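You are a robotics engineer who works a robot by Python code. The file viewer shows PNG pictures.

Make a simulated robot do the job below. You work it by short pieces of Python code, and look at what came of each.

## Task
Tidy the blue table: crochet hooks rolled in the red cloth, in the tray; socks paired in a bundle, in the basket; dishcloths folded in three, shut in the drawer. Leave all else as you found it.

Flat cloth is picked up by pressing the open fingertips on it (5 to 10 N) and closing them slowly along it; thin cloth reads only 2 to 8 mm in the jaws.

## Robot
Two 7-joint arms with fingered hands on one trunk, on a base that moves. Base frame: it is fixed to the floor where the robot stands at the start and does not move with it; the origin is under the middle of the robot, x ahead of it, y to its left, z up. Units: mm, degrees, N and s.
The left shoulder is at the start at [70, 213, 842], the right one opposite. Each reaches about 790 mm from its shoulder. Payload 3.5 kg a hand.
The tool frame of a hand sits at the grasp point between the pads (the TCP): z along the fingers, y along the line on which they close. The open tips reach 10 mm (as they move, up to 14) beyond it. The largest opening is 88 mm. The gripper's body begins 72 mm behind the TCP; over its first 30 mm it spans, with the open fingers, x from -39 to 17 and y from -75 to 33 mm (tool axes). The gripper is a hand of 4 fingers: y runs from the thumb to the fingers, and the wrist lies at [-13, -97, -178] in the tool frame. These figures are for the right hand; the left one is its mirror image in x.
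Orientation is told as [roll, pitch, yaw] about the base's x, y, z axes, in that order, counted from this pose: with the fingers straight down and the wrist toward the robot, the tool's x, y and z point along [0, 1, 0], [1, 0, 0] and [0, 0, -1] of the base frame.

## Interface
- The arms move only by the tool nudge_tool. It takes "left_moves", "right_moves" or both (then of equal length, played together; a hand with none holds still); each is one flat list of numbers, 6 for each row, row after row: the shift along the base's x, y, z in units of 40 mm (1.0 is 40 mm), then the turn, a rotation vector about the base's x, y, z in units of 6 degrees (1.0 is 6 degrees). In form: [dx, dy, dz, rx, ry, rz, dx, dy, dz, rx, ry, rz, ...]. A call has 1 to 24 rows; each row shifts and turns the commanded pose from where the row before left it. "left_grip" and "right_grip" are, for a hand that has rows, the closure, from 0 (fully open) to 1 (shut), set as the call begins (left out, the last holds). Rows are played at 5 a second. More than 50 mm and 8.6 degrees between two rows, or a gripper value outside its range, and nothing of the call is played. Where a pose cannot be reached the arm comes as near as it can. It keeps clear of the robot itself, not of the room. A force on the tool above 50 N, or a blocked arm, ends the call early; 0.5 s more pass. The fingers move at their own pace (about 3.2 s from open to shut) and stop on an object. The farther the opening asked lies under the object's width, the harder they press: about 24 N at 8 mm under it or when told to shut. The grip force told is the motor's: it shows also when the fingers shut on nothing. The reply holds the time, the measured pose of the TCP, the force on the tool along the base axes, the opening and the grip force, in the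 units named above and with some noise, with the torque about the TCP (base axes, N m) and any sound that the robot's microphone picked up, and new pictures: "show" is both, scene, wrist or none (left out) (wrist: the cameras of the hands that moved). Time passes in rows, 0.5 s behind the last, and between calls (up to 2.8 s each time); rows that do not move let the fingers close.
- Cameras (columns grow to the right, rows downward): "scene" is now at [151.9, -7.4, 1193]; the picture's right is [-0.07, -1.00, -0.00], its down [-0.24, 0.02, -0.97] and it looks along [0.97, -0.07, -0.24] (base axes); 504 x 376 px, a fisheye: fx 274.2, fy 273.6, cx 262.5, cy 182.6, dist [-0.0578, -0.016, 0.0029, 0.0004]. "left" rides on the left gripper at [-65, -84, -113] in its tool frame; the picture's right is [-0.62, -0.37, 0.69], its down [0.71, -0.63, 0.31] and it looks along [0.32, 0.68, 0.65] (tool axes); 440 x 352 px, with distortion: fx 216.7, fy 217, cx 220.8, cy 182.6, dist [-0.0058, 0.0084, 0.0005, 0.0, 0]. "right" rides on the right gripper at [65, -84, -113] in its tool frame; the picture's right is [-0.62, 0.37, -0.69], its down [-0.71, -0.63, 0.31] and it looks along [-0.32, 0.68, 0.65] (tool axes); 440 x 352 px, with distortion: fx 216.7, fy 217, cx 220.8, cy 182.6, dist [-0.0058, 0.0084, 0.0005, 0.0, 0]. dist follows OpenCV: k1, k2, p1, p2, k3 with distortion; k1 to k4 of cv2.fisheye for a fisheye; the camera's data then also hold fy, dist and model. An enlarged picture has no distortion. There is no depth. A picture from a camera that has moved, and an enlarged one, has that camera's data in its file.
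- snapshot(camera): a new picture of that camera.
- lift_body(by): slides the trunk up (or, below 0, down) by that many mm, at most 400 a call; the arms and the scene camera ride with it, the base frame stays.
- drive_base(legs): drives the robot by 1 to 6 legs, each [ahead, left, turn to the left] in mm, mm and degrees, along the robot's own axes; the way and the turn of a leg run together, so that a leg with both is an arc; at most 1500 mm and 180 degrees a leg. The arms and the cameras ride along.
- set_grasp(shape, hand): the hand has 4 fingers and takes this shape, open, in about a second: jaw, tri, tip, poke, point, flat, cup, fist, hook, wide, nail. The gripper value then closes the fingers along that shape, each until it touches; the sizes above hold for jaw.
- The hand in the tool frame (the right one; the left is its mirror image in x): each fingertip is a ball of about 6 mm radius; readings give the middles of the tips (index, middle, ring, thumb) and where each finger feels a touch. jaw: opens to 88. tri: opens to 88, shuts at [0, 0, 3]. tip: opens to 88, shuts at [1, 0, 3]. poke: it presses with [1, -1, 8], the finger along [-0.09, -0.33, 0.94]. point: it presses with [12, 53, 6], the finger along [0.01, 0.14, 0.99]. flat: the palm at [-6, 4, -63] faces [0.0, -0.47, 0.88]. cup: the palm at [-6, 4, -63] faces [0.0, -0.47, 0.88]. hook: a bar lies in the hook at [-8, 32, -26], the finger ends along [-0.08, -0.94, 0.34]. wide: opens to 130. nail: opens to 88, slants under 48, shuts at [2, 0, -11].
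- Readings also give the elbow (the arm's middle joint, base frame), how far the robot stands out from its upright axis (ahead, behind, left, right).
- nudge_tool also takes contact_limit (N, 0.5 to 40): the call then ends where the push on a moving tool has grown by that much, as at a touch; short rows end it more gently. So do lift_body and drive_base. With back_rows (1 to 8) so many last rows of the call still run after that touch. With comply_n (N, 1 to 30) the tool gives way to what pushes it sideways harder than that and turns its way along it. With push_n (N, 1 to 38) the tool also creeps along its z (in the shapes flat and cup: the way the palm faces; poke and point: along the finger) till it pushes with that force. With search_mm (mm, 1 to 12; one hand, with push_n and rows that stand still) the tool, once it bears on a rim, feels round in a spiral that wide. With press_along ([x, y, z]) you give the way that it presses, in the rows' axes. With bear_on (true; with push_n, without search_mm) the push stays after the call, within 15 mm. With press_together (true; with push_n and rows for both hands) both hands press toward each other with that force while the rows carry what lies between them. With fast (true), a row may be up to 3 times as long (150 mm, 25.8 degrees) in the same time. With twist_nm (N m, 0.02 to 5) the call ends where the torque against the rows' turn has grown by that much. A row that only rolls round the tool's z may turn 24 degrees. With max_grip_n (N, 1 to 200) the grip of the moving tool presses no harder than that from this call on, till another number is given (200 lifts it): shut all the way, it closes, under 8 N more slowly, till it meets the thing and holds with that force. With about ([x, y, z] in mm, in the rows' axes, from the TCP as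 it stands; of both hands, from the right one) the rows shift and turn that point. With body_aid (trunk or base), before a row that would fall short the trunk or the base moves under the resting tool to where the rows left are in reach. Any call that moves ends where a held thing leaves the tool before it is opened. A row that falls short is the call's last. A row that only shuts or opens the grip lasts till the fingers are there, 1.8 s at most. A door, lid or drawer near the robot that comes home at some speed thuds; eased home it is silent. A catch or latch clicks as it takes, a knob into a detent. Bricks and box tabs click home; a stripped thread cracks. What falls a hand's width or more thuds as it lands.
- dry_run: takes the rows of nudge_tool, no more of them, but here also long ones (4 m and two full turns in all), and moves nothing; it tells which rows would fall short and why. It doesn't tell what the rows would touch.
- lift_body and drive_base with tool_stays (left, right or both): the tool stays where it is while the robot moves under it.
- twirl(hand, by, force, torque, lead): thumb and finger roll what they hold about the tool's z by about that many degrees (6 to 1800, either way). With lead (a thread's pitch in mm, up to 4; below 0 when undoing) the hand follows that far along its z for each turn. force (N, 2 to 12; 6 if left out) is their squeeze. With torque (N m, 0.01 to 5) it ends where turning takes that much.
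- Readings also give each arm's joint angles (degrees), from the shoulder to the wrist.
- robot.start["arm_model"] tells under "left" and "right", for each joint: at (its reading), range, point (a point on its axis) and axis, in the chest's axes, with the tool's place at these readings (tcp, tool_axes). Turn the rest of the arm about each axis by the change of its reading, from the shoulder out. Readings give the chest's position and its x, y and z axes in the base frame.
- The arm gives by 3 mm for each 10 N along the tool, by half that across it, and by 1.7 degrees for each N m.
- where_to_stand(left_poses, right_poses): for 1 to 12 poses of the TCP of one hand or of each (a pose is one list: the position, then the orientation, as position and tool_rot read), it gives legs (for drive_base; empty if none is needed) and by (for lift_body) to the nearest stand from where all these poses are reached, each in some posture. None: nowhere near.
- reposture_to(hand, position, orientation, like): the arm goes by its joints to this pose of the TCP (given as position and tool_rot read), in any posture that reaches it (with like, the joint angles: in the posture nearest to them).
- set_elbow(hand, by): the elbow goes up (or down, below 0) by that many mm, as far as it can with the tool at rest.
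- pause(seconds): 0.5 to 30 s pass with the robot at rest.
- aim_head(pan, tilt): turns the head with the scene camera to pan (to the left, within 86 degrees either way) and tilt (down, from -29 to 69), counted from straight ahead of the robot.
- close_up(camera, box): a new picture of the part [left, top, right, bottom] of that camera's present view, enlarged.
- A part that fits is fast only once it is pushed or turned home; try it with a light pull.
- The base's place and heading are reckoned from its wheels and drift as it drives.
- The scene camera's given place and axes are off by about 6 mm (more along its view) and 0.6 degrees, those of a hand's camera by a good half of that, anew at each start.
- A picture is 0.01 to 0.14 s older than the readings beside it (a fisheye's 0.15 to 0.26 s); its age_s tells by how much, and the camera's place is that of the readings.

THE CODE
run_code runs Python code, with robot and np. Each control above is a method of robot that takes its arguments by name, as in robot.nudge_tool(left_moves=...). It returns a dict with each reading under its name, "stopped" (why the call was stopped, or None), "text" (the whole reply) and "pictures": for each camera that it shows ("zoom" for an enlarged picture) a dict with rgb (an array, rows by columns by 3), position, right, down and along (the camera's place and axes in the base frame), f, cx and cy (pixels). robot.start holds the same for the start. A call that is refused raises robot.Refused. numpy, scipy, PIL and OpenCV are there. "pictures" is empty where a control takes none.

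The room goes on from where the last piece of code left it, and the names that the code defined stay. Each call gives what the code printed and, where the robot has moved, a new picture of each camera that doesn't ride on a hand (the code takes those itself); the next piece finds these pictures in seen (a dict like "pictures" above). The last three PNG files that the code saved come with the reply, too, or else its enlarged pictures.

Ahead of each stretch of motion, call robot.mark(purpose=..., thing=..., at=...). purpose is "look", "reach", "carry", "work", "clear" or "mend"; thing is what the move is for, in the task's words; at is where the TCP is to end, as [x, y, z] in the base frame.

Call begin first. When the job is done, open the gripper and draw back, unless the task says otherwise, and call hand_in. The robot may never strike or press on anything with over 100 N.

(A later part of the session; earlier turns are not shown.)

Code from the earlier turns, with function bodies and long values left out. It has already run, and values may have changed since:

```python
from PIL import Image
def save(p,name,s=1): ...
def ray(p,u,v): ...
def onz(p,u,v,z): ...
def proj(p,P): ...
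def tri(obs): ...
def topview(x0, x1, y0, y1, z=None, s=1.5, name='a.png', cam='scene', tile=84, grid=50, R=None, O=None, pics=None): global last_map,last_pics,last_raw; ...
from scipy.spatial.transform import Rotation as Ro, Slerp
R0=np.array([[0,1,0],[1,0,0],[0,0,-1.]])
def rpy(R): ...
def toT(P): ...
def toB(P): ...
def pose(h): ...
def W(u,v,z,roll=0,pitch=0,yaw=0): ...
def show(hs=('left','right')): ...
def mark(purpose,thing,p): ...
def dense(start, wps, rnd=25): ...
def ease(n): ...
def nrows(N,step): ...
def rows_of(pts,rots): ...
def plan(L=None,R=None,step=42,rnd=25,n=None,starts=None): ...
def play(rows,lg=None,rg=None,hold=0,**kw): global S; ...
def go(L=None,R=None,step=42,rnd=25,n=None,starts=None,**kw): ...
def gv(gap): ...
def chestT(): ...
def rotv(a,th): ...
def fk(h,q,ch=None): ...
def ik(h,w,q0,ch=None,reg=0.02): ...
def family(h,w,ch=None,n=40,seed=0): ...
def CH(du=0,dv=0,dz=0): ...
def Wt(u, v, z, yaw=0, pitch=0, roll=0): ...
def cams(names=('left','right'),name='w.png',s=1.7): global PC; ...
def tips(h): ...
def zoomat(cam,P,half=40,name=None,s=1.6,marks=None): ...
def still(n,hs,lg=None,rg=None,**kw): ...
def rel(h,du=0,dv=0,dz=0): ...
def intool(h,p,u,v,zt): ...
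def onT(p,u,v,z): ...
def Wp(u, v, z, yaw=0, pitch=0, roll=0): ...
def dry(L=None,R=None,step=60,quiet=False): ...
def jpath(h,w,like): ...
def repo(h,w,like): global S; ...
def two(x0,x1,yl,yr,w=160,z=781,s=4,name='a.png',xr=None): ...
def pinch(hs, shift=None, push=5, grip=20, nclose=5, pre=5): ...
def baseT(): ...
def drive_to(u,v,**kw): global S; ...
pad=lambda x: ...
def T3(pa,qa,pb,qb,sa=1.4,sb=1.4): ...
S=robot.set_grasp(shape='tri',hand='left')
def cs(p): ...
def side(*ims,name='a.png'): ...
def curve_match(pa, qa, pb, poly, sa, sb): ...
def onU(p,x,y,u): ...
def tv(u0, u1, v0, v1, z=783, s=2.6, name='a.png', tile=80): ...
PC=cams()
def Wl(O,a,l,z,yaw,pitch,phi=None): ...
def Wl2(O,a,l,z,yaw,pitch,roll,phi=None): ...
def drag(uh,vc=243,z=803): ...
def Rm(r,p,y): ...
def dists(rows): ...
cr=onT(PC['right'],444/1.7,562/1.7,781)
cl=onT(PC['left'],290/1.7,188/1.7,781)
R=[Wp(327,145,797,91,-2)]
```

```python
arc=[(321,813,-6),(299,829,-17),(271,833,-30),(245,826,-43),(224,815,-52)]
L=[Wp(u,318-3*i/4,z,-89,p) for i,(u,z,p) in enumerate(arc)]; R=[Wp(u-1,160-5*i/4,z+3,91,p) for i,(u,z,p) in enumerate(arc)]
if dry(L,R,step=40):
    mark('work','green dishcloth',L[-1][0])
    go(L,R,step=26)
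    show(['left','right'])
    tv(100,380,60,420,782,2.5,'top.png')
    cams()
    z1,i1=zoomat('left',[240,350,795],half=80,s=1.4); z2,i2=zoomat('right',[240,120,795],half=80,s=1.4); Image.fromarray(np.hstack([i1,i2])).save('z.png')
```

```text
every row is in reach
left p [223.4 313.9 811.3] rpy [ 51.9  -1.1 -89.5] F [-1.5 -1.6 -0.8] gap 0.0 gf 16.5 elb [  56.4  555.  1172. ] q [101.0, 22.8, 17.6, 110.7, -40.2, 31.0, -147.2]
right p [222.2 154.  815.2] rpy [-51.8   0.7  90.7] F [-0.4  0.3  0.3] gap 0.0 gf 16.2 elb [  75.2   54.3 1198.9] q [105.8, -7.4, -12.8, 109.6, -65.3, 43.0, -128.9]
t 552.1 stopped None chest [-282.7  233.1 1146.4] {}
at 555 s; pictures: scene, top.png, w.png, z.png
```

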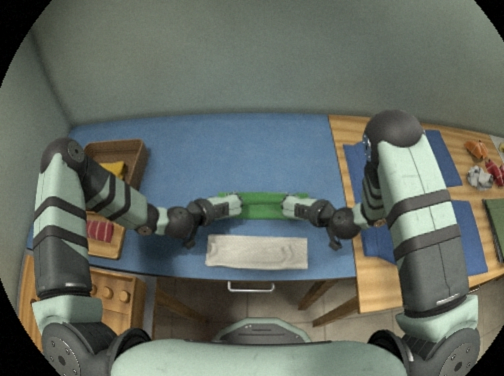

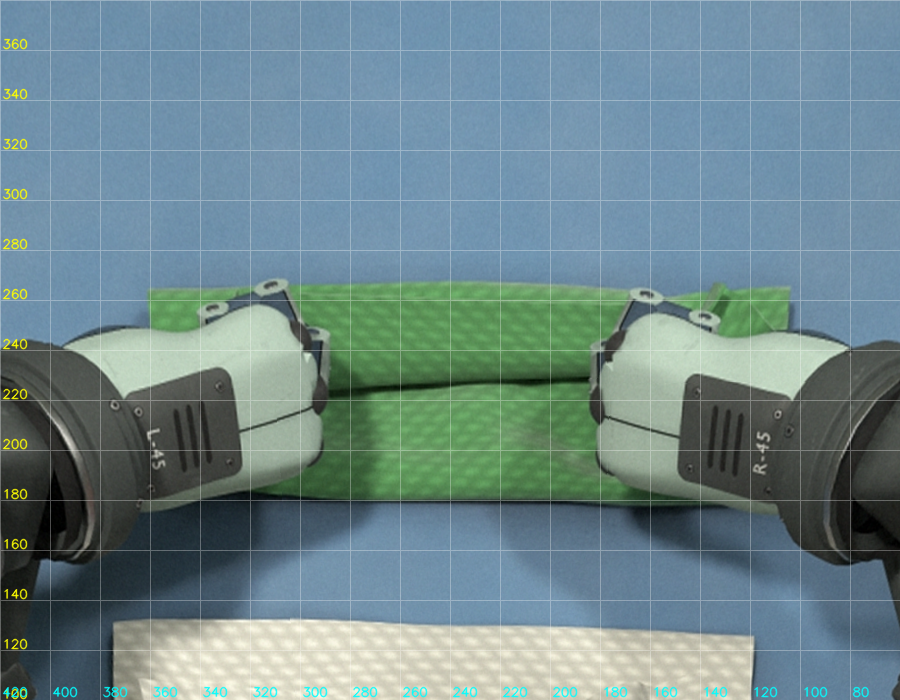

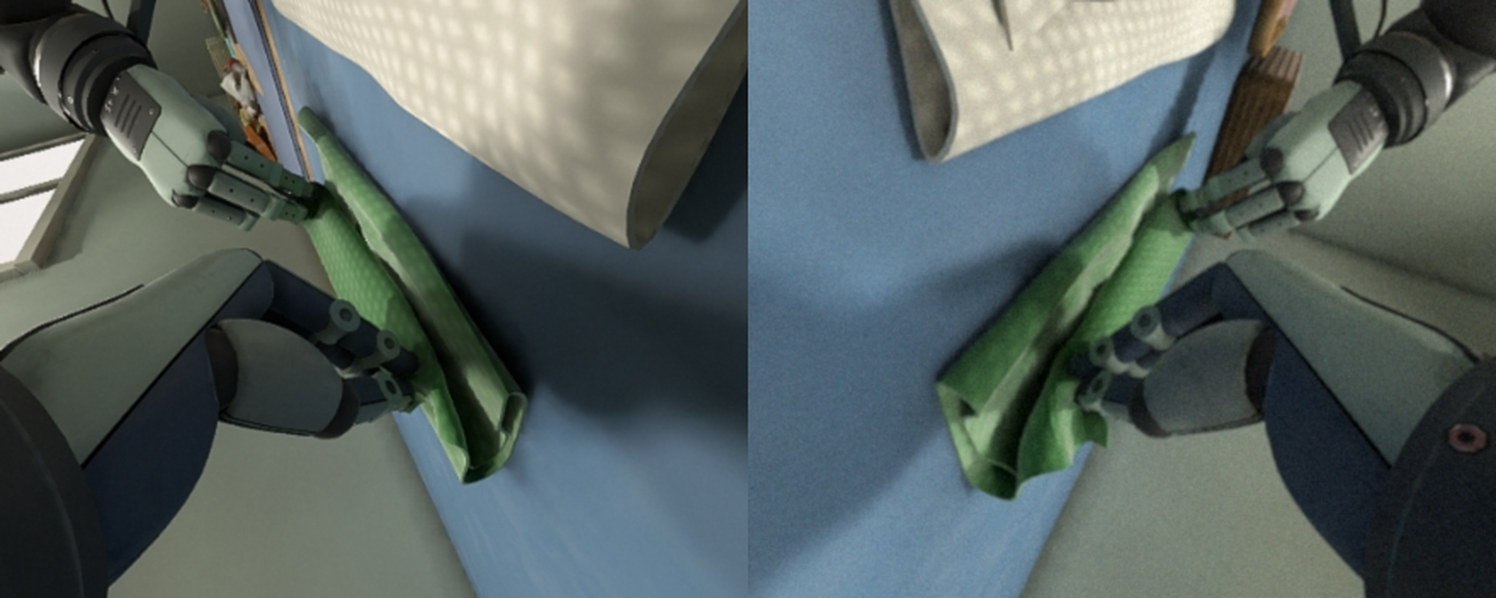

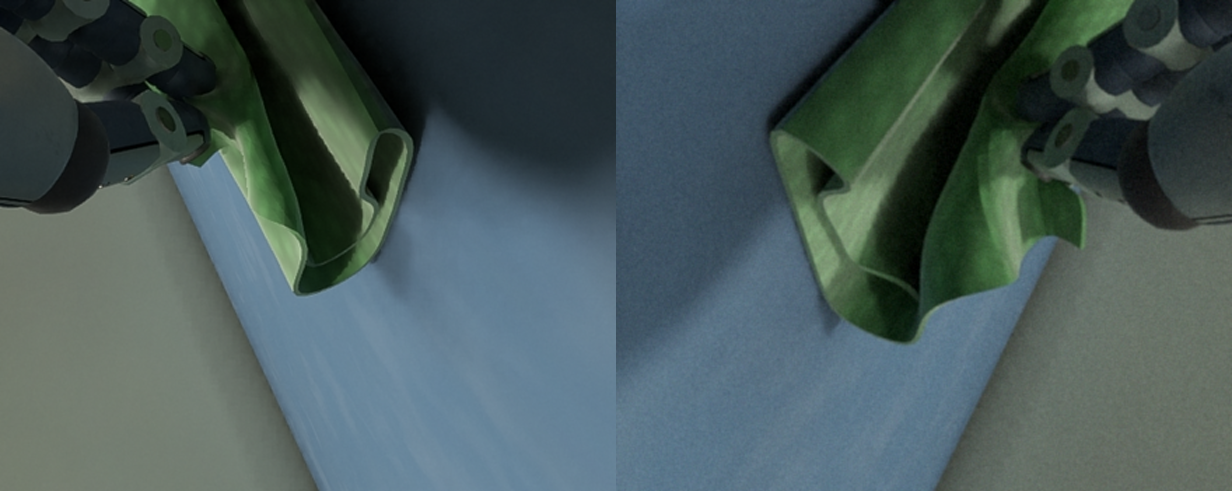

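```python
mark('clear','green dishcloth',[180,326,845])
go([Wp(218,315,814,-89,-53)],[Wp(218,153,817,91,-53)],n=2)
go([Wp(205,325,818,-89,-53)],[Wp(205,143,821,91,-53)],n=6,lg=gv(36),rg=gv(36),hold=1)
show(['left','right'])
cams()
z1,i1=zoomat('left',[230,350,795],half=80,s=1.4); z2,i2=zoomat('right',[230,120,795],half=80,s=1.4); Image.fromarray(np.hstack([i1,i2])).save('z.png')
tv(100,380,60,420,782,2.5,'top.png')
```

```text
left p [205.  325.9 818.1] rpy [ 53.2  -0.6 -89.5] F [-1.4 -1.5 -0.8] gap 36.4 gf 0.1 elb [  50.6  567.8 1172.9] q [101.8, 25.2, 15.2, 115.9, -44.7, 32.6, -154.1]
right p [204.8 143.1 820.3] rpy [-53.    0.8  90.6] F [-0.8 -0.5 -0.1] gap 36.8 gf 0.1 elb [  76.5   29.3 1197. ] q [105.6, -2.4, -11.4, 114.6, -69.6, 42.5, -140.1]
t 557.3 stopped None chest [-283.1  233.3 1145.1] {}
at 557 s; pictures: scene, w.png, z.png, top.png
```

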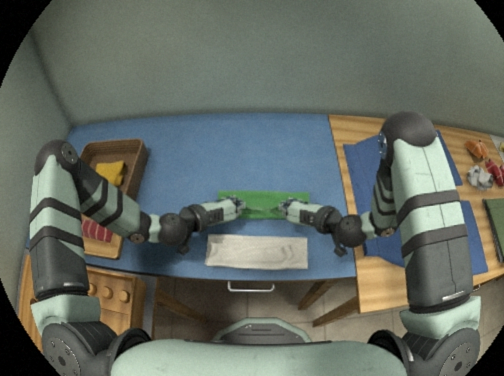

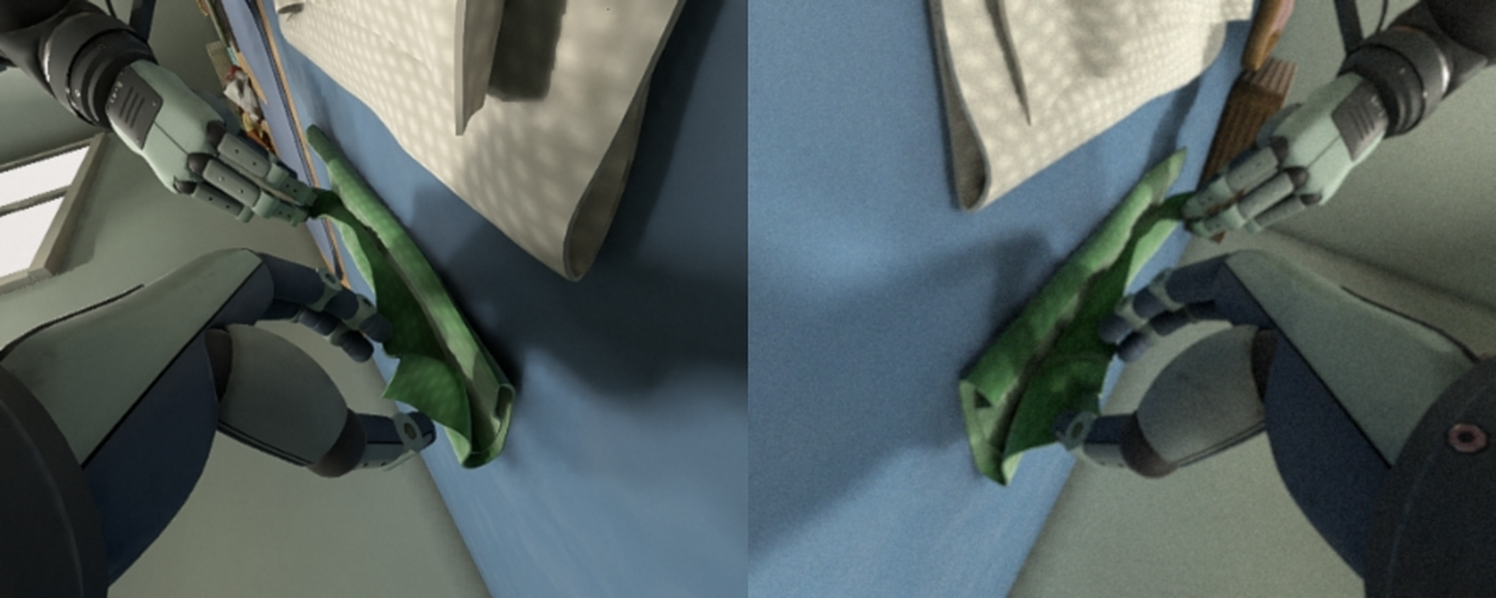

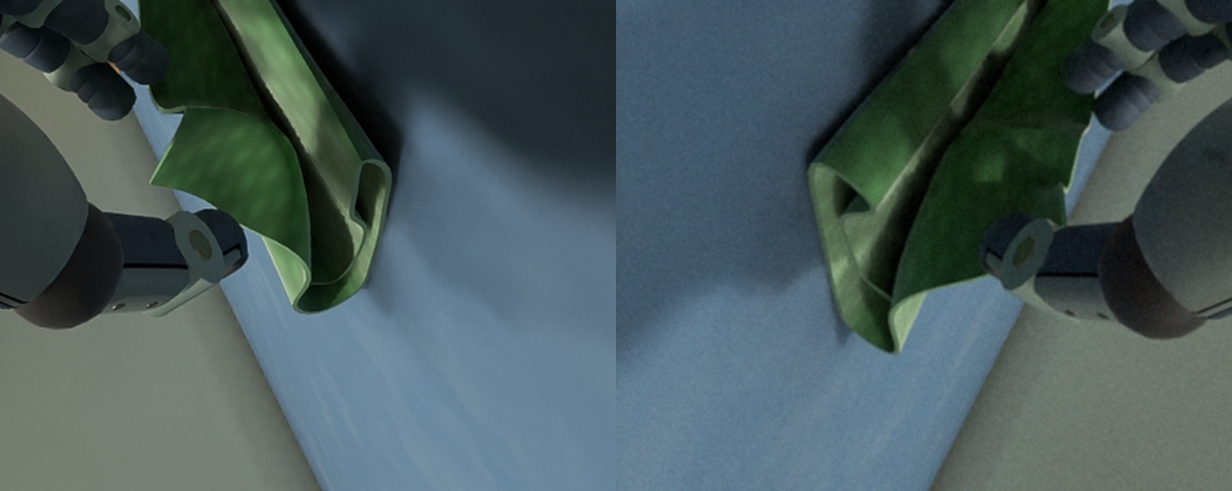

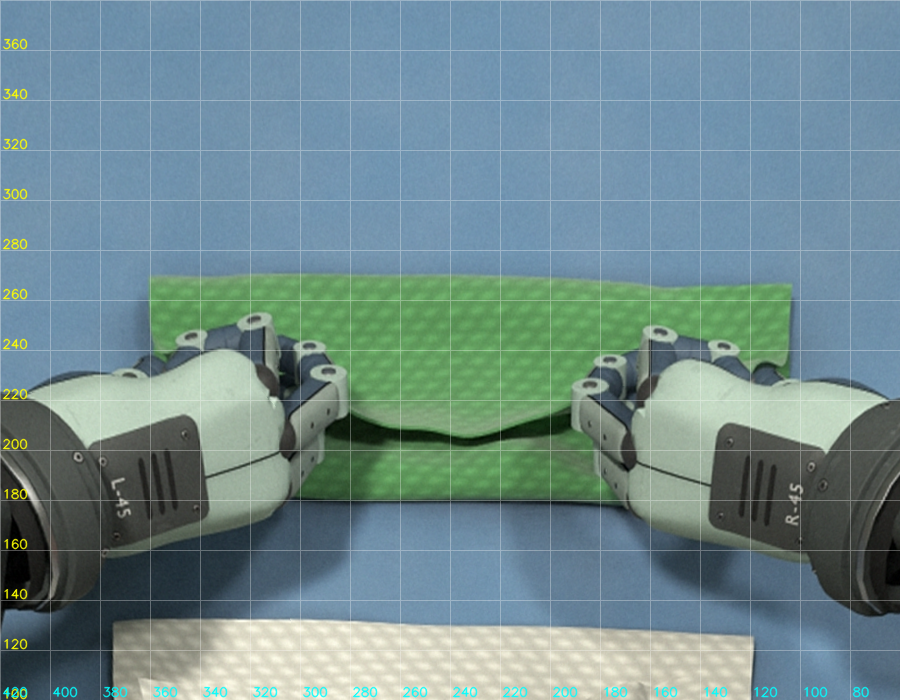

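```python
L=[Wp(178,327,826,-89,-50),Wp(140,345,870,-80,-30),Wp(90,385,900,-70,-15)]; R=[Wp(178,141,829,91,-50),Wp(140,125,870,82,-30),Wp(90,95,900,70,-15)]
if dry(L,R,step=40):
    mark('clear','green dishcloth',L[-1][0])
    go(L,R,step=36,rnd=15)
    show(['left','right'])
    tv(-60,300,60,420,782,2.5,'top.png')
    cams()
```

```text
every row is in reach
left p [ 90.1 384.9 899.6] rpy [ 13.9  -5.5 -70.8] F [-0.4 -0.9 -0.3] gap 36.4 gf 0.1 elb [ -42.5  609.5 1321.1] q [141.0, 33.2, -0.6, 139.9, -19.3, 12.3, -103.1]
right p [ 89.4  94.4 900.5] rpy [-14.   -4.8  70.7] F [-0.6  0.1 -0.1] gap 36.8 gf 0.0 elb [  16.5   24.6 1331.8] q [133.6, -2.7, -24.3, 140.9, -62.2, 16.1, -99.2]
t 559.6 stopped None chest [-283.8  233.5 1147.4] {}
at 560 s; pictures: scene, top.png, w.png
```

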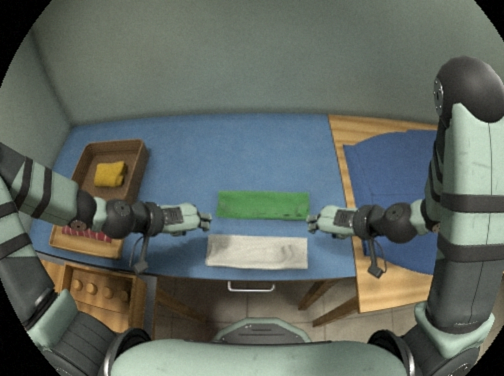

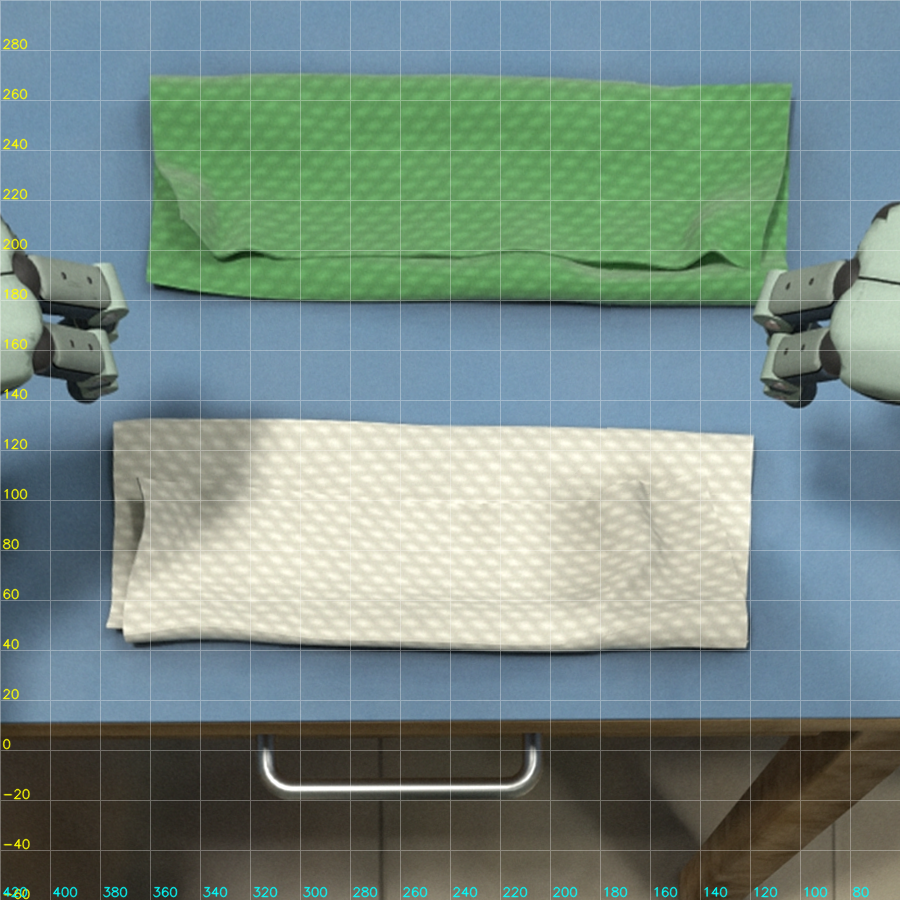

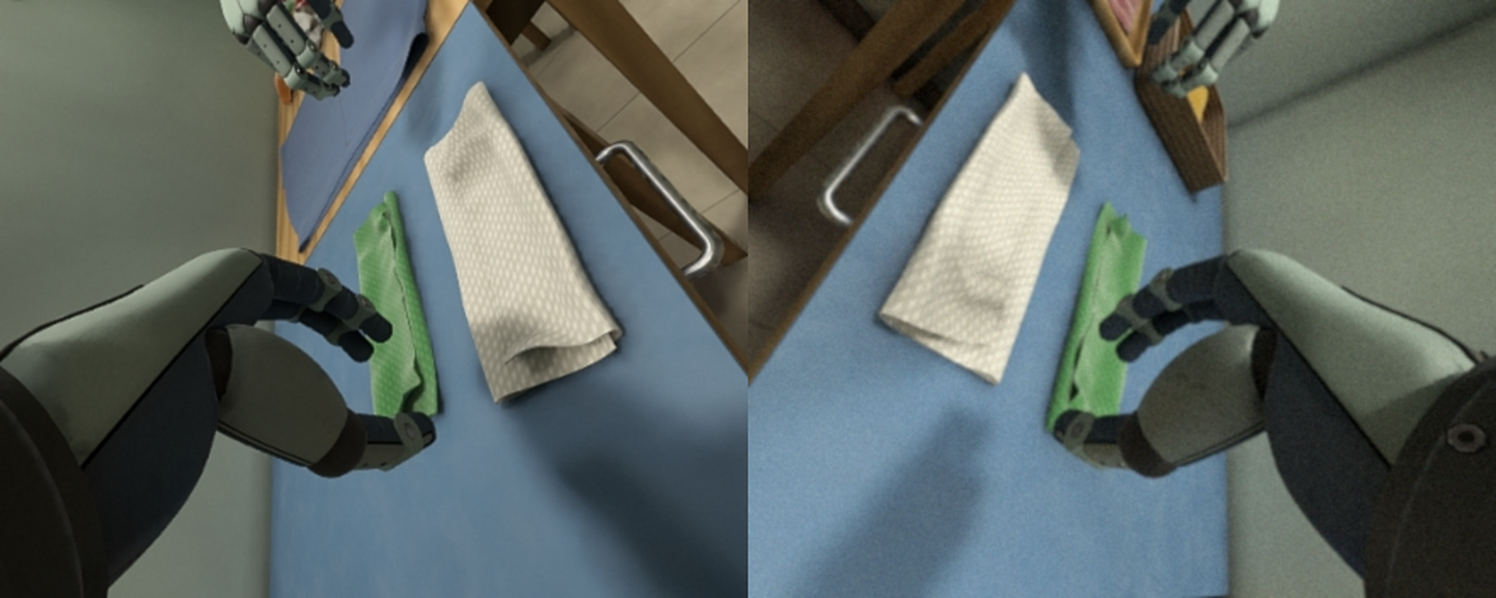

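```python
Ph=[-25,260,713]
zl,i1=zoomat('left',Ph,half=60,s=1.7); zr,i2=zoomat('right',Ph,half=60,s=1.7); Image.fromarray(np.hstack([i1,i2])).save('z.png')
z0,i4=zoomat('scene',Ph,half=40,s=1.6,name='z2.png')
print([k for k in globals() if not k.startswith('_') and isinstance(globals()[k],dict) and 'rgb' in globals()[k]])
```

```text
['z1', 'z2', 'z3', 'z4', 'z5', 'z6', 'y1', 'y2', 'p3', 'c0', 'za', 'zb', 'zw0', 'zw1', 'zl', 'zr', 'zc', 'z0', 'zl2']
at 560 s; pictures: z.png, z2.png
```

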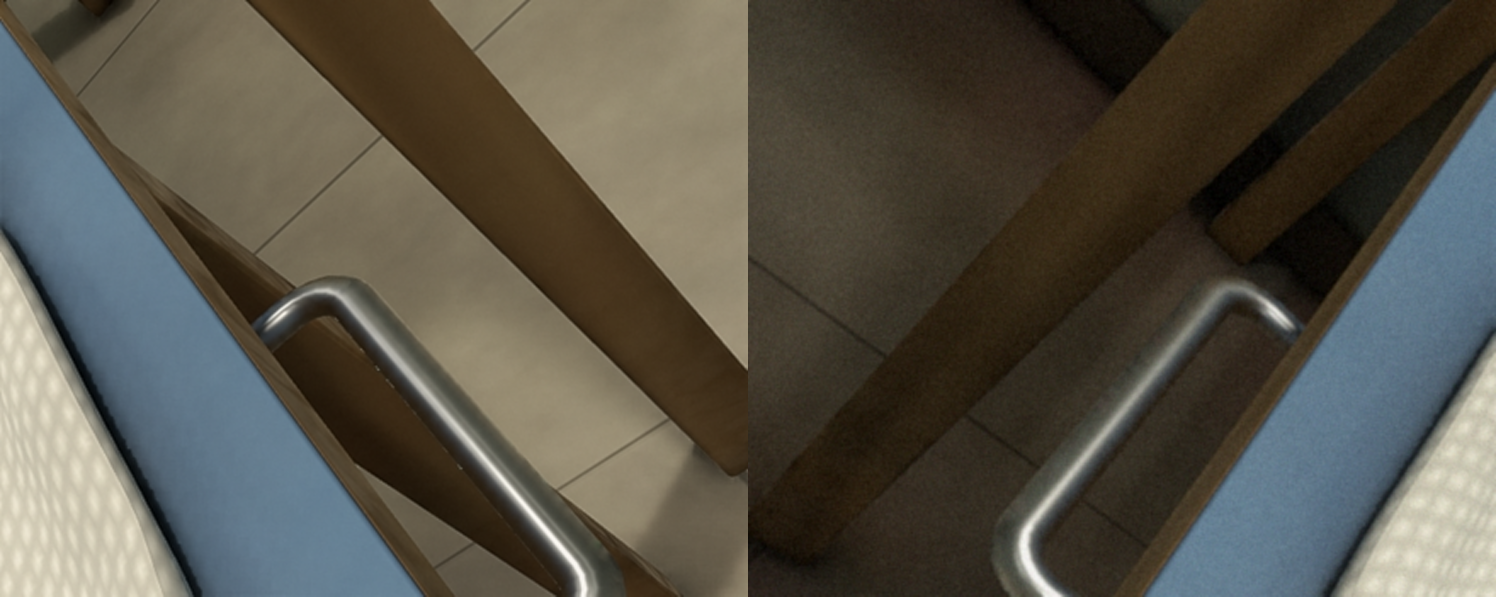

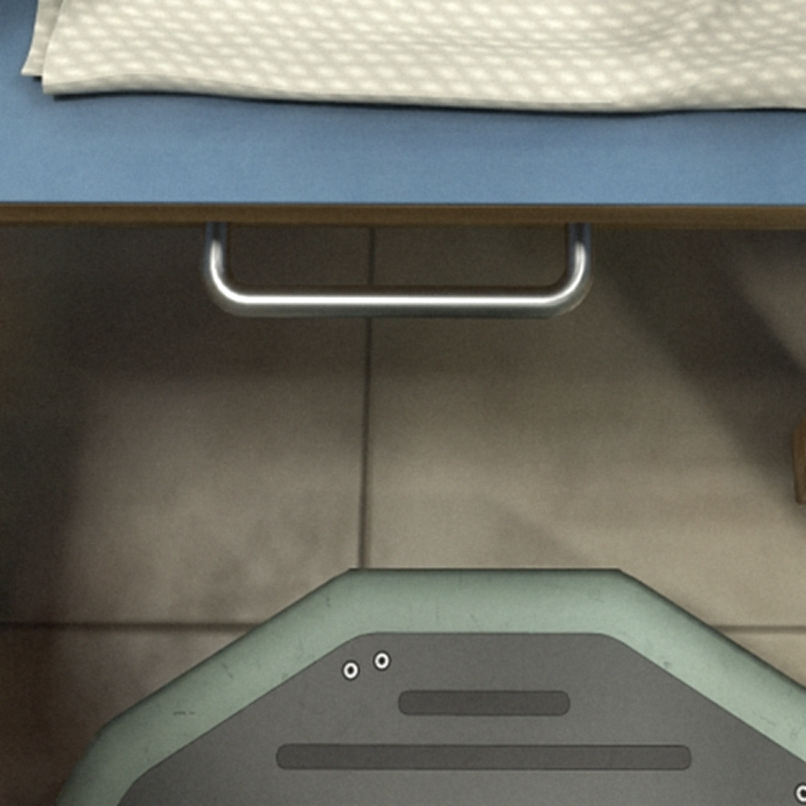

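```python
c0=cs(z0)
print('right bend',T3(c0,(571,293),zl,(330,295),1.6,1.7),T3(c0,(571,293),zr,(274,560),1.6,1.7),T3(zl,(330,295),zr,(274,560),1.7,1.7))
print('left bend',T3(c0,(224,293),zl,(597,588),1.6,1.7),T3(c0,(224,293),zr,(489,295),1.6,1.7),T3(zl,(597,588),zr,(489,295),1.7,1.7))
for z in (705,713,720):
    print(z,'bar',np.round(onT(c0,400/1.6,302/1.6,z)),'dia',np.round(onT(c0,400/1.6,286/1.6,z)-onT(c0,400/1.6,317/1.6,z),1),'legs',np.round(onT(c0,216/1.6,250/1.6,z)),np.round(onT(c0,579/1.6,250/1.6,z)))
print('table edge',onT(c0,400/1.6,203/1.6,780),onT(c0,400/1.6,225/1.6,755), onT(zl,160/1.7,205/1.7,780), onT(zr,540/1.7,375/1.7,780))
print(S['stands out'], S['chest position'])
```

```text
right bend (array([  6., 206., 702.]), [array([ 0.3, -3.4]), array([ 4.1, -2.4])]) (array([  4., 207., 701.]), [array([-0.1, -0.4]), array([-0.6, -0.2])]) (array([  6., 206., 702.]), [array([ 3.2, -2.5]), array([4. , 2.5])])
left bend (array([  2., 318., 710.]), [array([ 0.4, -1.9]), array([ 3.5, -1.2])]) (array([  4., 320., 700.]), [array([-0.1, -0.4]), array([-0.5, -0.2])]) (array([  4., 316., 704.]), [array([ 0.6, -0.3]), array([0.4, 0.4])])
705 bar [  0. 262. 705.] dia [9.4 0.3 0. ] legs [ 16. 323. 705.] [ 17. 204. 705.]
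713 bar [ -1. 262. 713.] dia [9.3 0.3 0. ] legs [ 14. 322. 713.] [ 15. 204. 713.]
720 bar [ -3. 261. 720.] dia [9.2 0.3 0. ] legs [ 12. 321. 720.] [ 13. 205. 720.]
table edge [ 12.3 259.9 780. ] [ 12.  260.7 755. ] [ 11.6 218.2 780. ] [ 10.6 234.6 780. ]
[410.0, 260.0, 450.0, 340.0] [615.7, 59.1, 1147.4]
at 560 s; pictures: none, as the robot has not moved
```

```python
print(baseT())
def dtext(L=None,R=None,step=60):
    rows=plan(L,R,step)
    if len(next(iter(rows.values())))>24: rows=plan(L,R,n=24)
    r=robot.dry_run(**{h+'_moves':[x for q in rr for x in q] for h,rr in rows.items()})
    return '\n'.join(l for l in r['text'].split('\n') if 'fingertips' not in l)[:260]
# probe: right hand upright, wrist to the right and leaning away, fingertips toward the column
for u in (-120,-150,-180,-210,-240):
    print(u,dtext(R=[Wp(-20,150,850,90,10),Wp(-80,225,705,90,25),Wp(u,225,705,90,35)]))
print([(j['range']) for j in robot.start['arm_model']['right']['joints']] if 'joints' in robot.start['arm_model']['right'] else robot.start['arm_model']['right'])
```

```text
(array([-286. ,  231.7]), 0.39999999999999947)
-120 every row is in reach
-150 every row is in reach
-180 every row is in reach
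-210 every row is in reach
-240 every row is in reach
{'at': [153.87, 31.32, 55.56, 91.36, 69.62, -21.89, -32.92], 'range': [[-66.0, 170.0], [-23.0, 147.0], [-147.0, 147.0], [2.0, 144.0], [-84.0, 84.0], [-115.0, 115.0], [-172.0, 172.0]], 'point': [[67.8, -145.0, 0.4], [67.8, -212.5, 0.4], [100.9, -258.5, 68.4], [198.3, -345.4, 231.1], [361.9, -201.2, 279.8], [420.7, -215.9, 240.4], [454.2, -215.9, 196.8]], 'axis': [[0.0, -1.0, 0.0004], [0.899, -0.0002, -0.438], [0.3742, -0.5195, 0.7682], [-0.6127, 0.4833, 0.6253], [-0.3906, 0.5026, -0.7712], [-0.4306, -0.8402, -0.3295], [0.6094, -0.0014, -0.7929]], 'slides': [False, False, False, False, False, False, False], 'tcp': [519.3, -203.6, 63.5], 'tool_axes': [[-0.0003, 1.0, -0.002], [1.0, 0.0004, 0.0095], [0.0095, -0.002, -1.0]]}
at 560 s; pictures: scene
```

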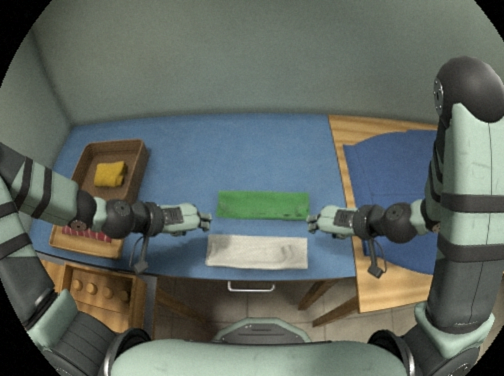

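```python
for u in (-260,-280,-300,-320,-350):
    print(u,dtext(R=[Wp(-20,150,850,90,10),Wp(-80,225,705,90,25),Wp(u,225,705,90,40)]))
for z in (800,880):
  for u in (-200,-240,-280):
    print(z,u,dtext(R=[Wp(-20,150,850,90,10),Wp(-80,225,z,90,35),Wp(u,225,z,90,60)]))
```

```text
-260 every row is in reach
-280 every row is in reach
-300 every row is in reach
-320 every row is in reach
-350 right hand would fall short: row 12 (row 12: the arm would meet the robot's body; short by 28.0 mm and 2.0 degrees; no clear posture reaches the last pose from here; it does with the base -71.0 mm ahead and 71.0 to the left; with body_aid the robot looks for a
800 -200 every row is in reach
800 -240 every row is in reach
800 -280 every row is in reach
880 -200 every row is in reach
880 -240 right hand would fall short: row 9, 10 (row 9: the arm would meet the robot's body; short by 19.0 mm and 3.0 degrees; the last pose is in reach with the trunk moved by 50.0 mm; with body_aid the robot looks for a place from which the rows are in reach)
880 -280 right hand would fall short: row 9, 10, 11 (row 9: the arm would meet the robot's body; short by 28.0 mm and 4.0 degrees; the last pose is in reach with the trunk moved by 50.0 mm; with body_aid the robot looks for a place from which the rows are in reach)
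at 560 s; pictures: scene
```

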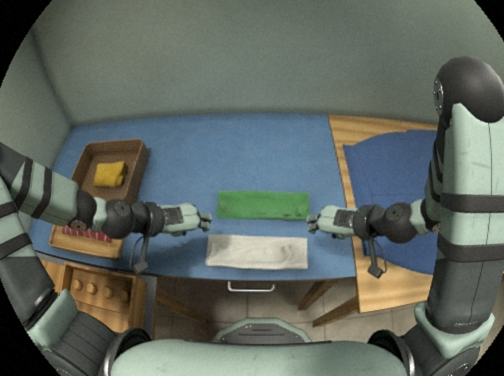

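```python
def Wh(u,v,z,p,r):
    return (np.array([u,v,z],float),Ro.from_euler('xy',[r,p],degrees=True).as_matrix()@R0)
for p,r,p2 in [(-55,45,-55),(-55,30,-55),(-50,55,-50),(-55,45,-30),(-50,35,-25),(-55,20,-30)]:
    g=Wh(2,232,702,p,r); zt=g[1][:,2]
    app=[Wp(-30,110,880,55,-25),(g[0]-70*zt+[0,0,25],g[1]),(g[0]-35*zt,g[1]),g]
    print(p,r,p2,'approach:',dtext(R=app)); print('    pull:',dtext(R=app+[Wh(-110,232,702,(p+p2)/2,r),Wh(-230,232,702,p2,r)]))
```

```text
-55 45 -55 approach: right hand would fall short: row 1, 2, 3, 4, 5, 6, 7, 8, 9 (row 1: joint 4 at its end (1 is at the shoulder); short by 13.0 mm and 2.0 degrees; another posture of the arm reaches the last pose; with body_aid the robot looks for a place from which the rows are 
    pull: right hand would fall short: row 1, 2, 3, 4, 5, 6, 7, 8, 13, 14, 15 (row 1: joint 4 at its end (1 is at the shoulder); short by 16.0 mm and 2.0 degrees; no clear posture reaches the last pose from here; it does with the base 0.0 mm ahead and 100.0 to the left;
-55 30 -55 approach: right hand would fall short: row 1, 2, 3, 4, 5, 6, 7, 8, 9 (row 1: joint 4 at its end (1 is at the shoulder); short by 15.0 mm and 2.0 degrees; another posture of the arm reaches the last pose; with body_aid the robot looks for a place from which the rows are 
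    pull: right hand would fall short: row 1, 2, 3, 4, 5, 6, 7, 8, 9, 12, 13, 14, 15 (row 1: joint 4 at its end (1 is at the shoulder); short by 15.0 mm and 2.0 degrees; no clear posture reaches the last pose from here; it does with the base 0.0 mm ahead and 200.0 to th
-50 55 -50 approach: right hand would fall short: row 1, 2, 3, 4, 5, 6, 7, 8 (row 1: joint 4 at its end (1 is at the shoulder); short by 15.0 mm and 2.0 degrees; another posture of the arm reaches the last pose; with body_aid the robot looks for a place from which the rows are in 
    pull: right hand would fall short: row 1, 2, 3, 4, 5, 6, 7, 8, 15, 16 (row 1: joint 4 at its end (1 is at the shoulder); short by 15.0 mm and 2.0 degrees; no clear posture reaches the last pose from here; it does with the base 0.0 mm ahead and 100.0 to the left; it 
-55 45 -30 approach: right hand would fall short: row 1, 2, 3, 4, 5, 6, 7, 8, 9 (row 1: joint 4 at its end (1 is at the shoulder); short by 13.0 mm and 2.0 degrees; another posture of the arm reaches the last pose; with body_aid the robot looks for a place from which the rows are 
    pull: right hand would fall short: row 1, 2, 3, 4, 5, 6, 7, 8, 14, 15 (row 1: joint 4 at its end (1 is at the shoulder); short by 16.0 mm and 2.0 degrees; no clear posture reaches the last pose from here; it does with the base 0.0 mm ahead and 100.0 to the left; it 
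-50 35 -25 approach: right hand would fall short: row 1, 2, 3, 4, 5, 6, 7, 8, 9 (row 1: joint 4 at its end (1 is at the shoulder); short by 15.0 mm and 2.0 degrees; another posture of the arm reaches the last pose; with body_aid the robot looks for a place from which the rows are 
    pull: right hand would fall short: row 1, 2, 3, 4, 5, 6, 7, 8, 9, 12, 13, 14, 15 (row 1: joint 4 at its end (1 is at the shoulder); short by 15.0 mm and 2.0 degrees; no clear posture reaches the last pose from here; it does with the base -71.0 mm ahead and 71.0 to t
-55 20 -30 approach: right hand would fall short: row 1, 2, 3, 4, 5, 6, 7, 8, 9, 10 (row 1: joint 4 at its end (1 is at the shoulder); short by 15.0 mm and 2.0 degrees; another posture of the arm reaches the last pose; with body_aid the robot looks for a place from which the rows 
    pull: right hand would fall short: row 1, 2, 3, 4, 5, 6, 7, 8, 9, 10, 11, 12, 13, 14, 15 (row 1: joint 4 at its end (1 is at the shoulder); short by 15.0 mm and 2.0 degrees; no clear posture reaches the last pose from here; it does with the base -71.0 mm ahead and 7
at 560 s; pictures: scene
```

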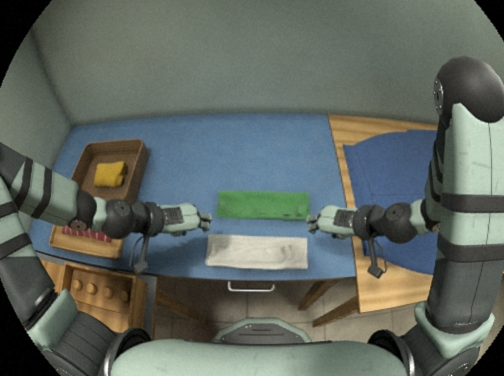

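```python
def sh(ws,du,dv): return [(w[0]+[du,dv,0],w[1]) for w in ws]
for du,dv in [(70,-20),(100,-30),(120,-30)]:
  for p,r,p2 in [(-52,50,-52),(-52,45,-30),(-50,35,-25)]:
    g=Wh(2,232,702,p,r); zt=g[1][:,2]
    app=[Wp(-35,140,815,62,-22),(g[0]-60*zt+[0,0,12],g[1]),(g[0]-30*zt,g[1]),g]
    t1=dtext(R=sh(app,du,dv)); t2=dtext(R=sh(app+[Wh(-110,232,702,(p+p2)/2,r),Wh(-230,232,702,p2,r)],du,dv))
    print(du,dv,p,r,p2,'| approach:',t1[:110],'| pull:',t2[:130])
```

```text
70 -20 -52 50 -52 | approach: right hand would fall short: row 2 (row 2: joint 4 at its end (1 is at the shoulder); short by 36.0 mm and 4.0 | pull: right hand would fall short: row 2 (row 2: joint 4 at its end (1 is at the shoulder); short by 36.0 mm and 4.0 degrees; another po
70 -20 -52 45 -30 | approach: right hand would fall short: row 2 (row 2: joint 4 at its end (1 is at the shoulder); short by 35.0 mm and 4.0 | pull: right hand would fall short: row 2 (row 2: joint 4 at its end (1 is at the shoulder); short by 35.0 mm and 4.0 degrees; another po
70 -20 -50 35 -25 | approach: right hand would fall short: row 2, 3 (row 2: joint 4 at its end (1 is at the shoulder); short by 34.0 mm and  | pull: right hand would fall short: row 2, 3 (row 2: joint 4 at its end (1 is at the shoulder); short by 35.0 mm and 4.0 degrees; another
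100 -30 -52 50 -52 | approach: every row is in reach | pull: every row is in reach
100 -30 -52 45 -30 | approach: every row is in reach | pull: every row is in reach
100 -30 -50 35 -25 | approach: every row is in reach | pull: every row is in reach
120 -30 -52 50 -52 | approach: every row is in reach | pull: every row is in reach
120 -30 -52 45 -30 | approach: every row is in reach | pull: every row is in reach
120 -30 -50 35 -25 | approach: every row is in reach | pull: every row is in reach
at 560 s; pictures: scene
```

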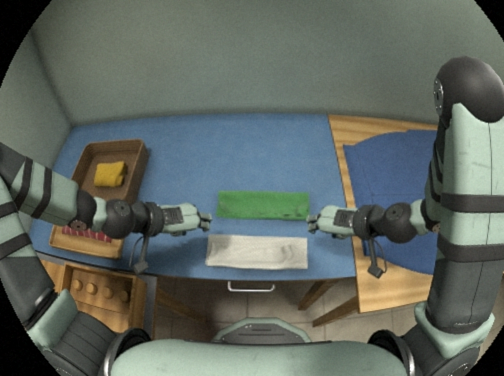

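```python
mark('reach','drawer handle',[2,232,702])
drive_to(-386,260,contact_limit=20)
show(['left','right'])
z0,i4=zoomat('scene',[10,250,720],half=70,s=1.8,name='z2.png')
tv(-60,300,60,420,782,2.5,'top.png')
```

```text
None (array([-391. ,  255.6]), 0.09999999999999964)
left p [ -9.9 411.3 900.5] rpy [ 13.9  -5.4 -70.5] F [-0.5 -1.1 -0.1] gap 36.4 gf 0.0 elb [-141.2  635.9 1322.2] q [141.1, 33.1, -0.6, 140.0, -19.2, 12.6, -102.5]
right p [-11.8 121.2 900.7] rpy [-14.1  -4.8  70.6] F [-0.7 -0.7  0.4] gap 36.8 gf 0.1 elb [ -84.1   50.8 1331.9] q [133.5, -2.7, -24.2, 140.8, -62.2, 16.2, -99.2]
t 562.1 stopped None chest [-385.5  261.5 1147.1] {}
at 562 s; pictures: scene, z2.png, top.png
```

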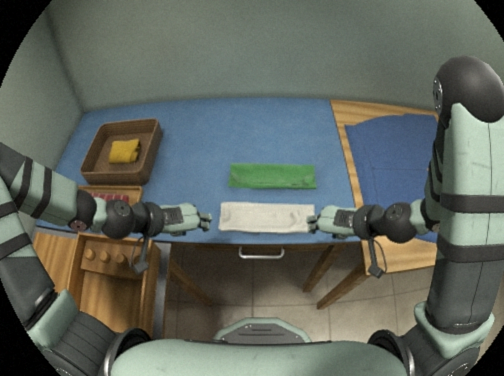

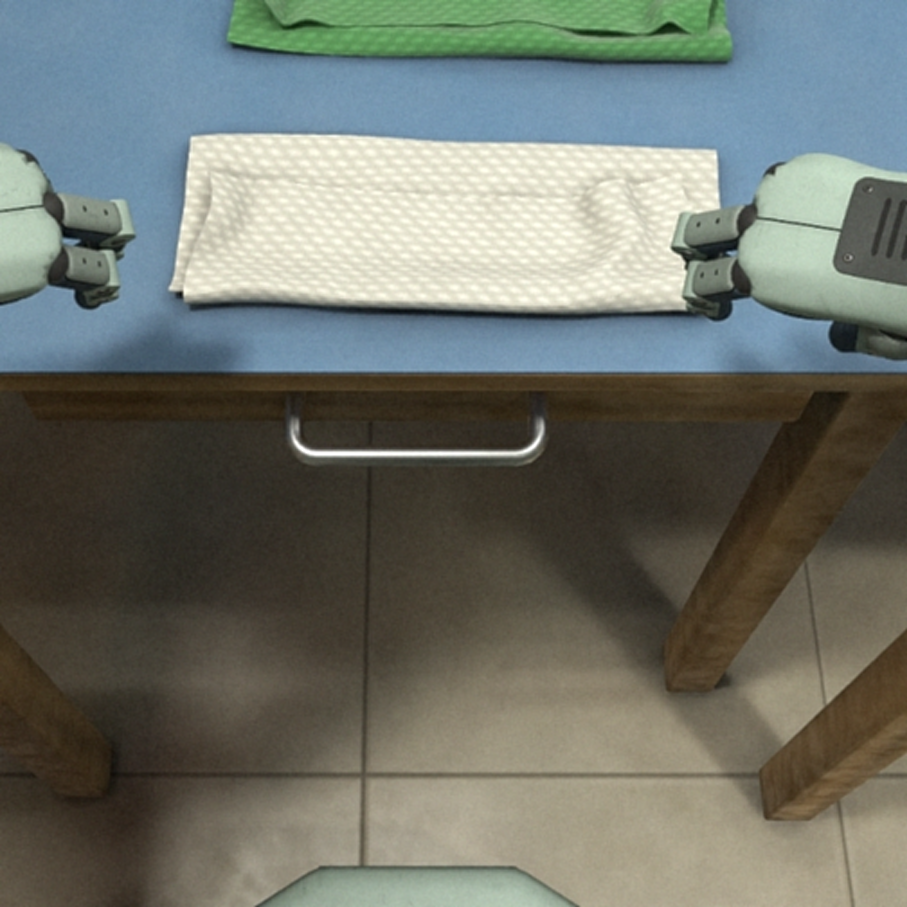

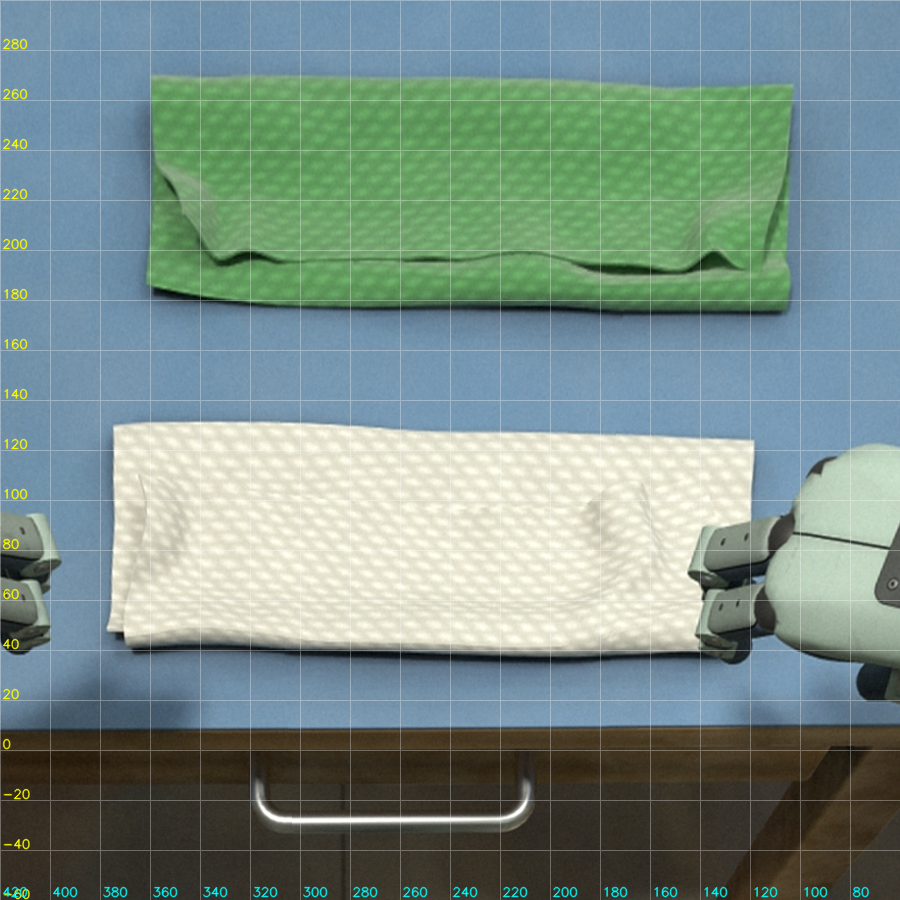

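```python
c0=cs(z0)
print('bar',onT(c0,415/1.8,457/1.8,702),'legs',onT(c0,294/1.8,405/1.8,702),onT(c0,538/1.8,405/1.8,702))
for z in (650,660,670): print(z,'panel bottom corners',np.round(onT(c0,38/1.8,420/1.8,z)),np.round(onT(c0,797/1.8,421/1.8,z)))
g=Wh(1,240,702,-52,45); zt=g[1][:,2]
app=[Wp(-42,145,815,62,-22),(g[0]-62*zt+[0,0,10],g[1]),(g[0]-30*zt,g[1])]
if dry(R=app+[g,Wh(-110,240,702,-45,45),Wh(-235,240,702,-35,45)]):
    go(R=app,step=38,rg=gv(32)); show(['right'])
    zr,i2=zoomat('right',g[0],half=90,s=1.7,marks=[[1,210,702],[1,240,702],[1,315,702]],name='z.png')
    z0,i4=zoomat('scene',[0,230,720],half=50,s=1.6,name='z2.png')
```

```text
bar [ -2.  263.6 702. ] legs [ 23.7 323.4 702. ] [ 24.5 203.3 702. ]
650 panel bottom corners [ 34. 462. 650.] [ 36.  64. 650.]
660 panel bottom corners [ 31. 459. 660.] [ 33.  66. 660.]
670 panel bottom corners [ 27. 457. 670.] [ 29.  69. 670.]
every row is in reach
right p [-15.1 217.9 714.2] rpy [ 44.8 -51.9   0.1] F [-0.7 -0.5  0.5] gap 31.6 gf 0.0 elb [-228.1  -77.   892.9] q [20.9, 30.3, 70.6, 76.1, -76.4, -11.1, -103.9]
t 565.9 stopped None chest [-384.7  260.2 1147.4] {}
at 566 s; pictures: scene, z.png, z2.png
```

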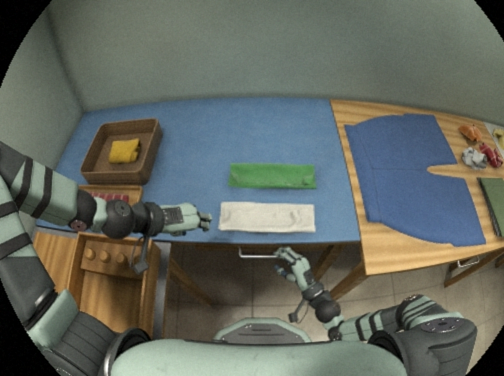

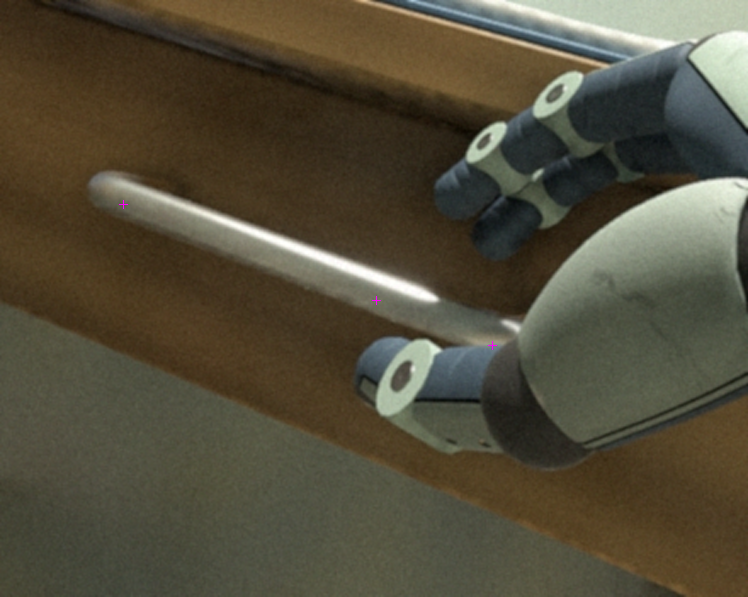

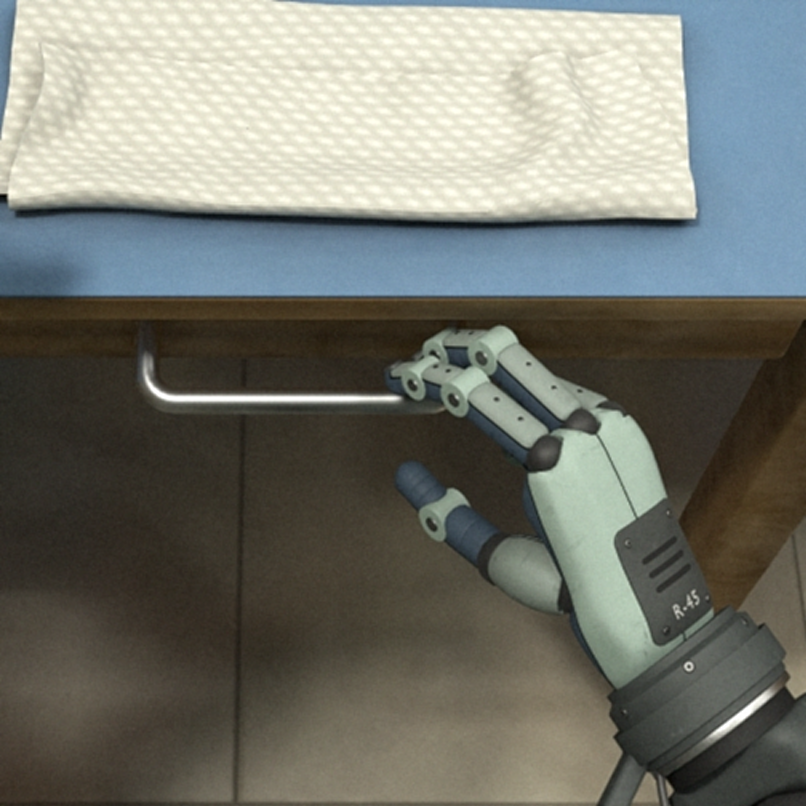

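```python
g=Wh(2,246,703.5,-52,35)
if dry(R=[g,Wh(-110,246,703.5,-46,35),Wh(-235,246,703.5,-38,35)]):
    go(R=[Wh(-7,232,709,-52,36),g],n=4,rnd=8,contact_limit=8); show(['right'])
    still(6,['right'],rg=1,max_grip_n=24); show(['right']); print(S['right_fingertips'])
    zr,i2=zoomat('right',g[0],half=90,s=1.5,name='z.png')
```

```text
every row is in reach
right p [  1.4 245.5 703.9] rpy [ 35.3 -52.1  -0. ] F [-2.1 -1.5 -1.6] gap 31.2 gf 0.0 elb [-251.4  -49.6  876. ] q [14.0, 24.8, 83.8, 76.6, -69.3, -8.5, -118.3]
t 567.7 stopped None chest [-384.9  260.4 1147.6] {'right_touch': [None, [-6.1, 48.1, -35.8], [-25.9, 1.5, -27.8], None]}
right p [  2.5 246.7 702.6] rpy [ 35.  -51.9   0.2] F [ 1.6  0.1 -0.7] gap 0.0 gf 23.4 elb [-250.3  -48.5  874.9] q [14.0, 24.6, 83.8, 76.3, -69.2, -8.4, -118.4]
t 570.4 stopped None chest [-383.9  260.7 1147.5] {'right_touch': [[7.8, 3.5, 1.1], None, [-24.7, 1.4, -29.8], [0.5, -5.8, -2.6]]}
[[8.5, 5.1, 4.3], [-9.5, -4.4, -0.8], [-21.3, -2.7, -53.8], [0.3, -7.1, 0.9]]
at 570 s; pictures: scene, z.png
```

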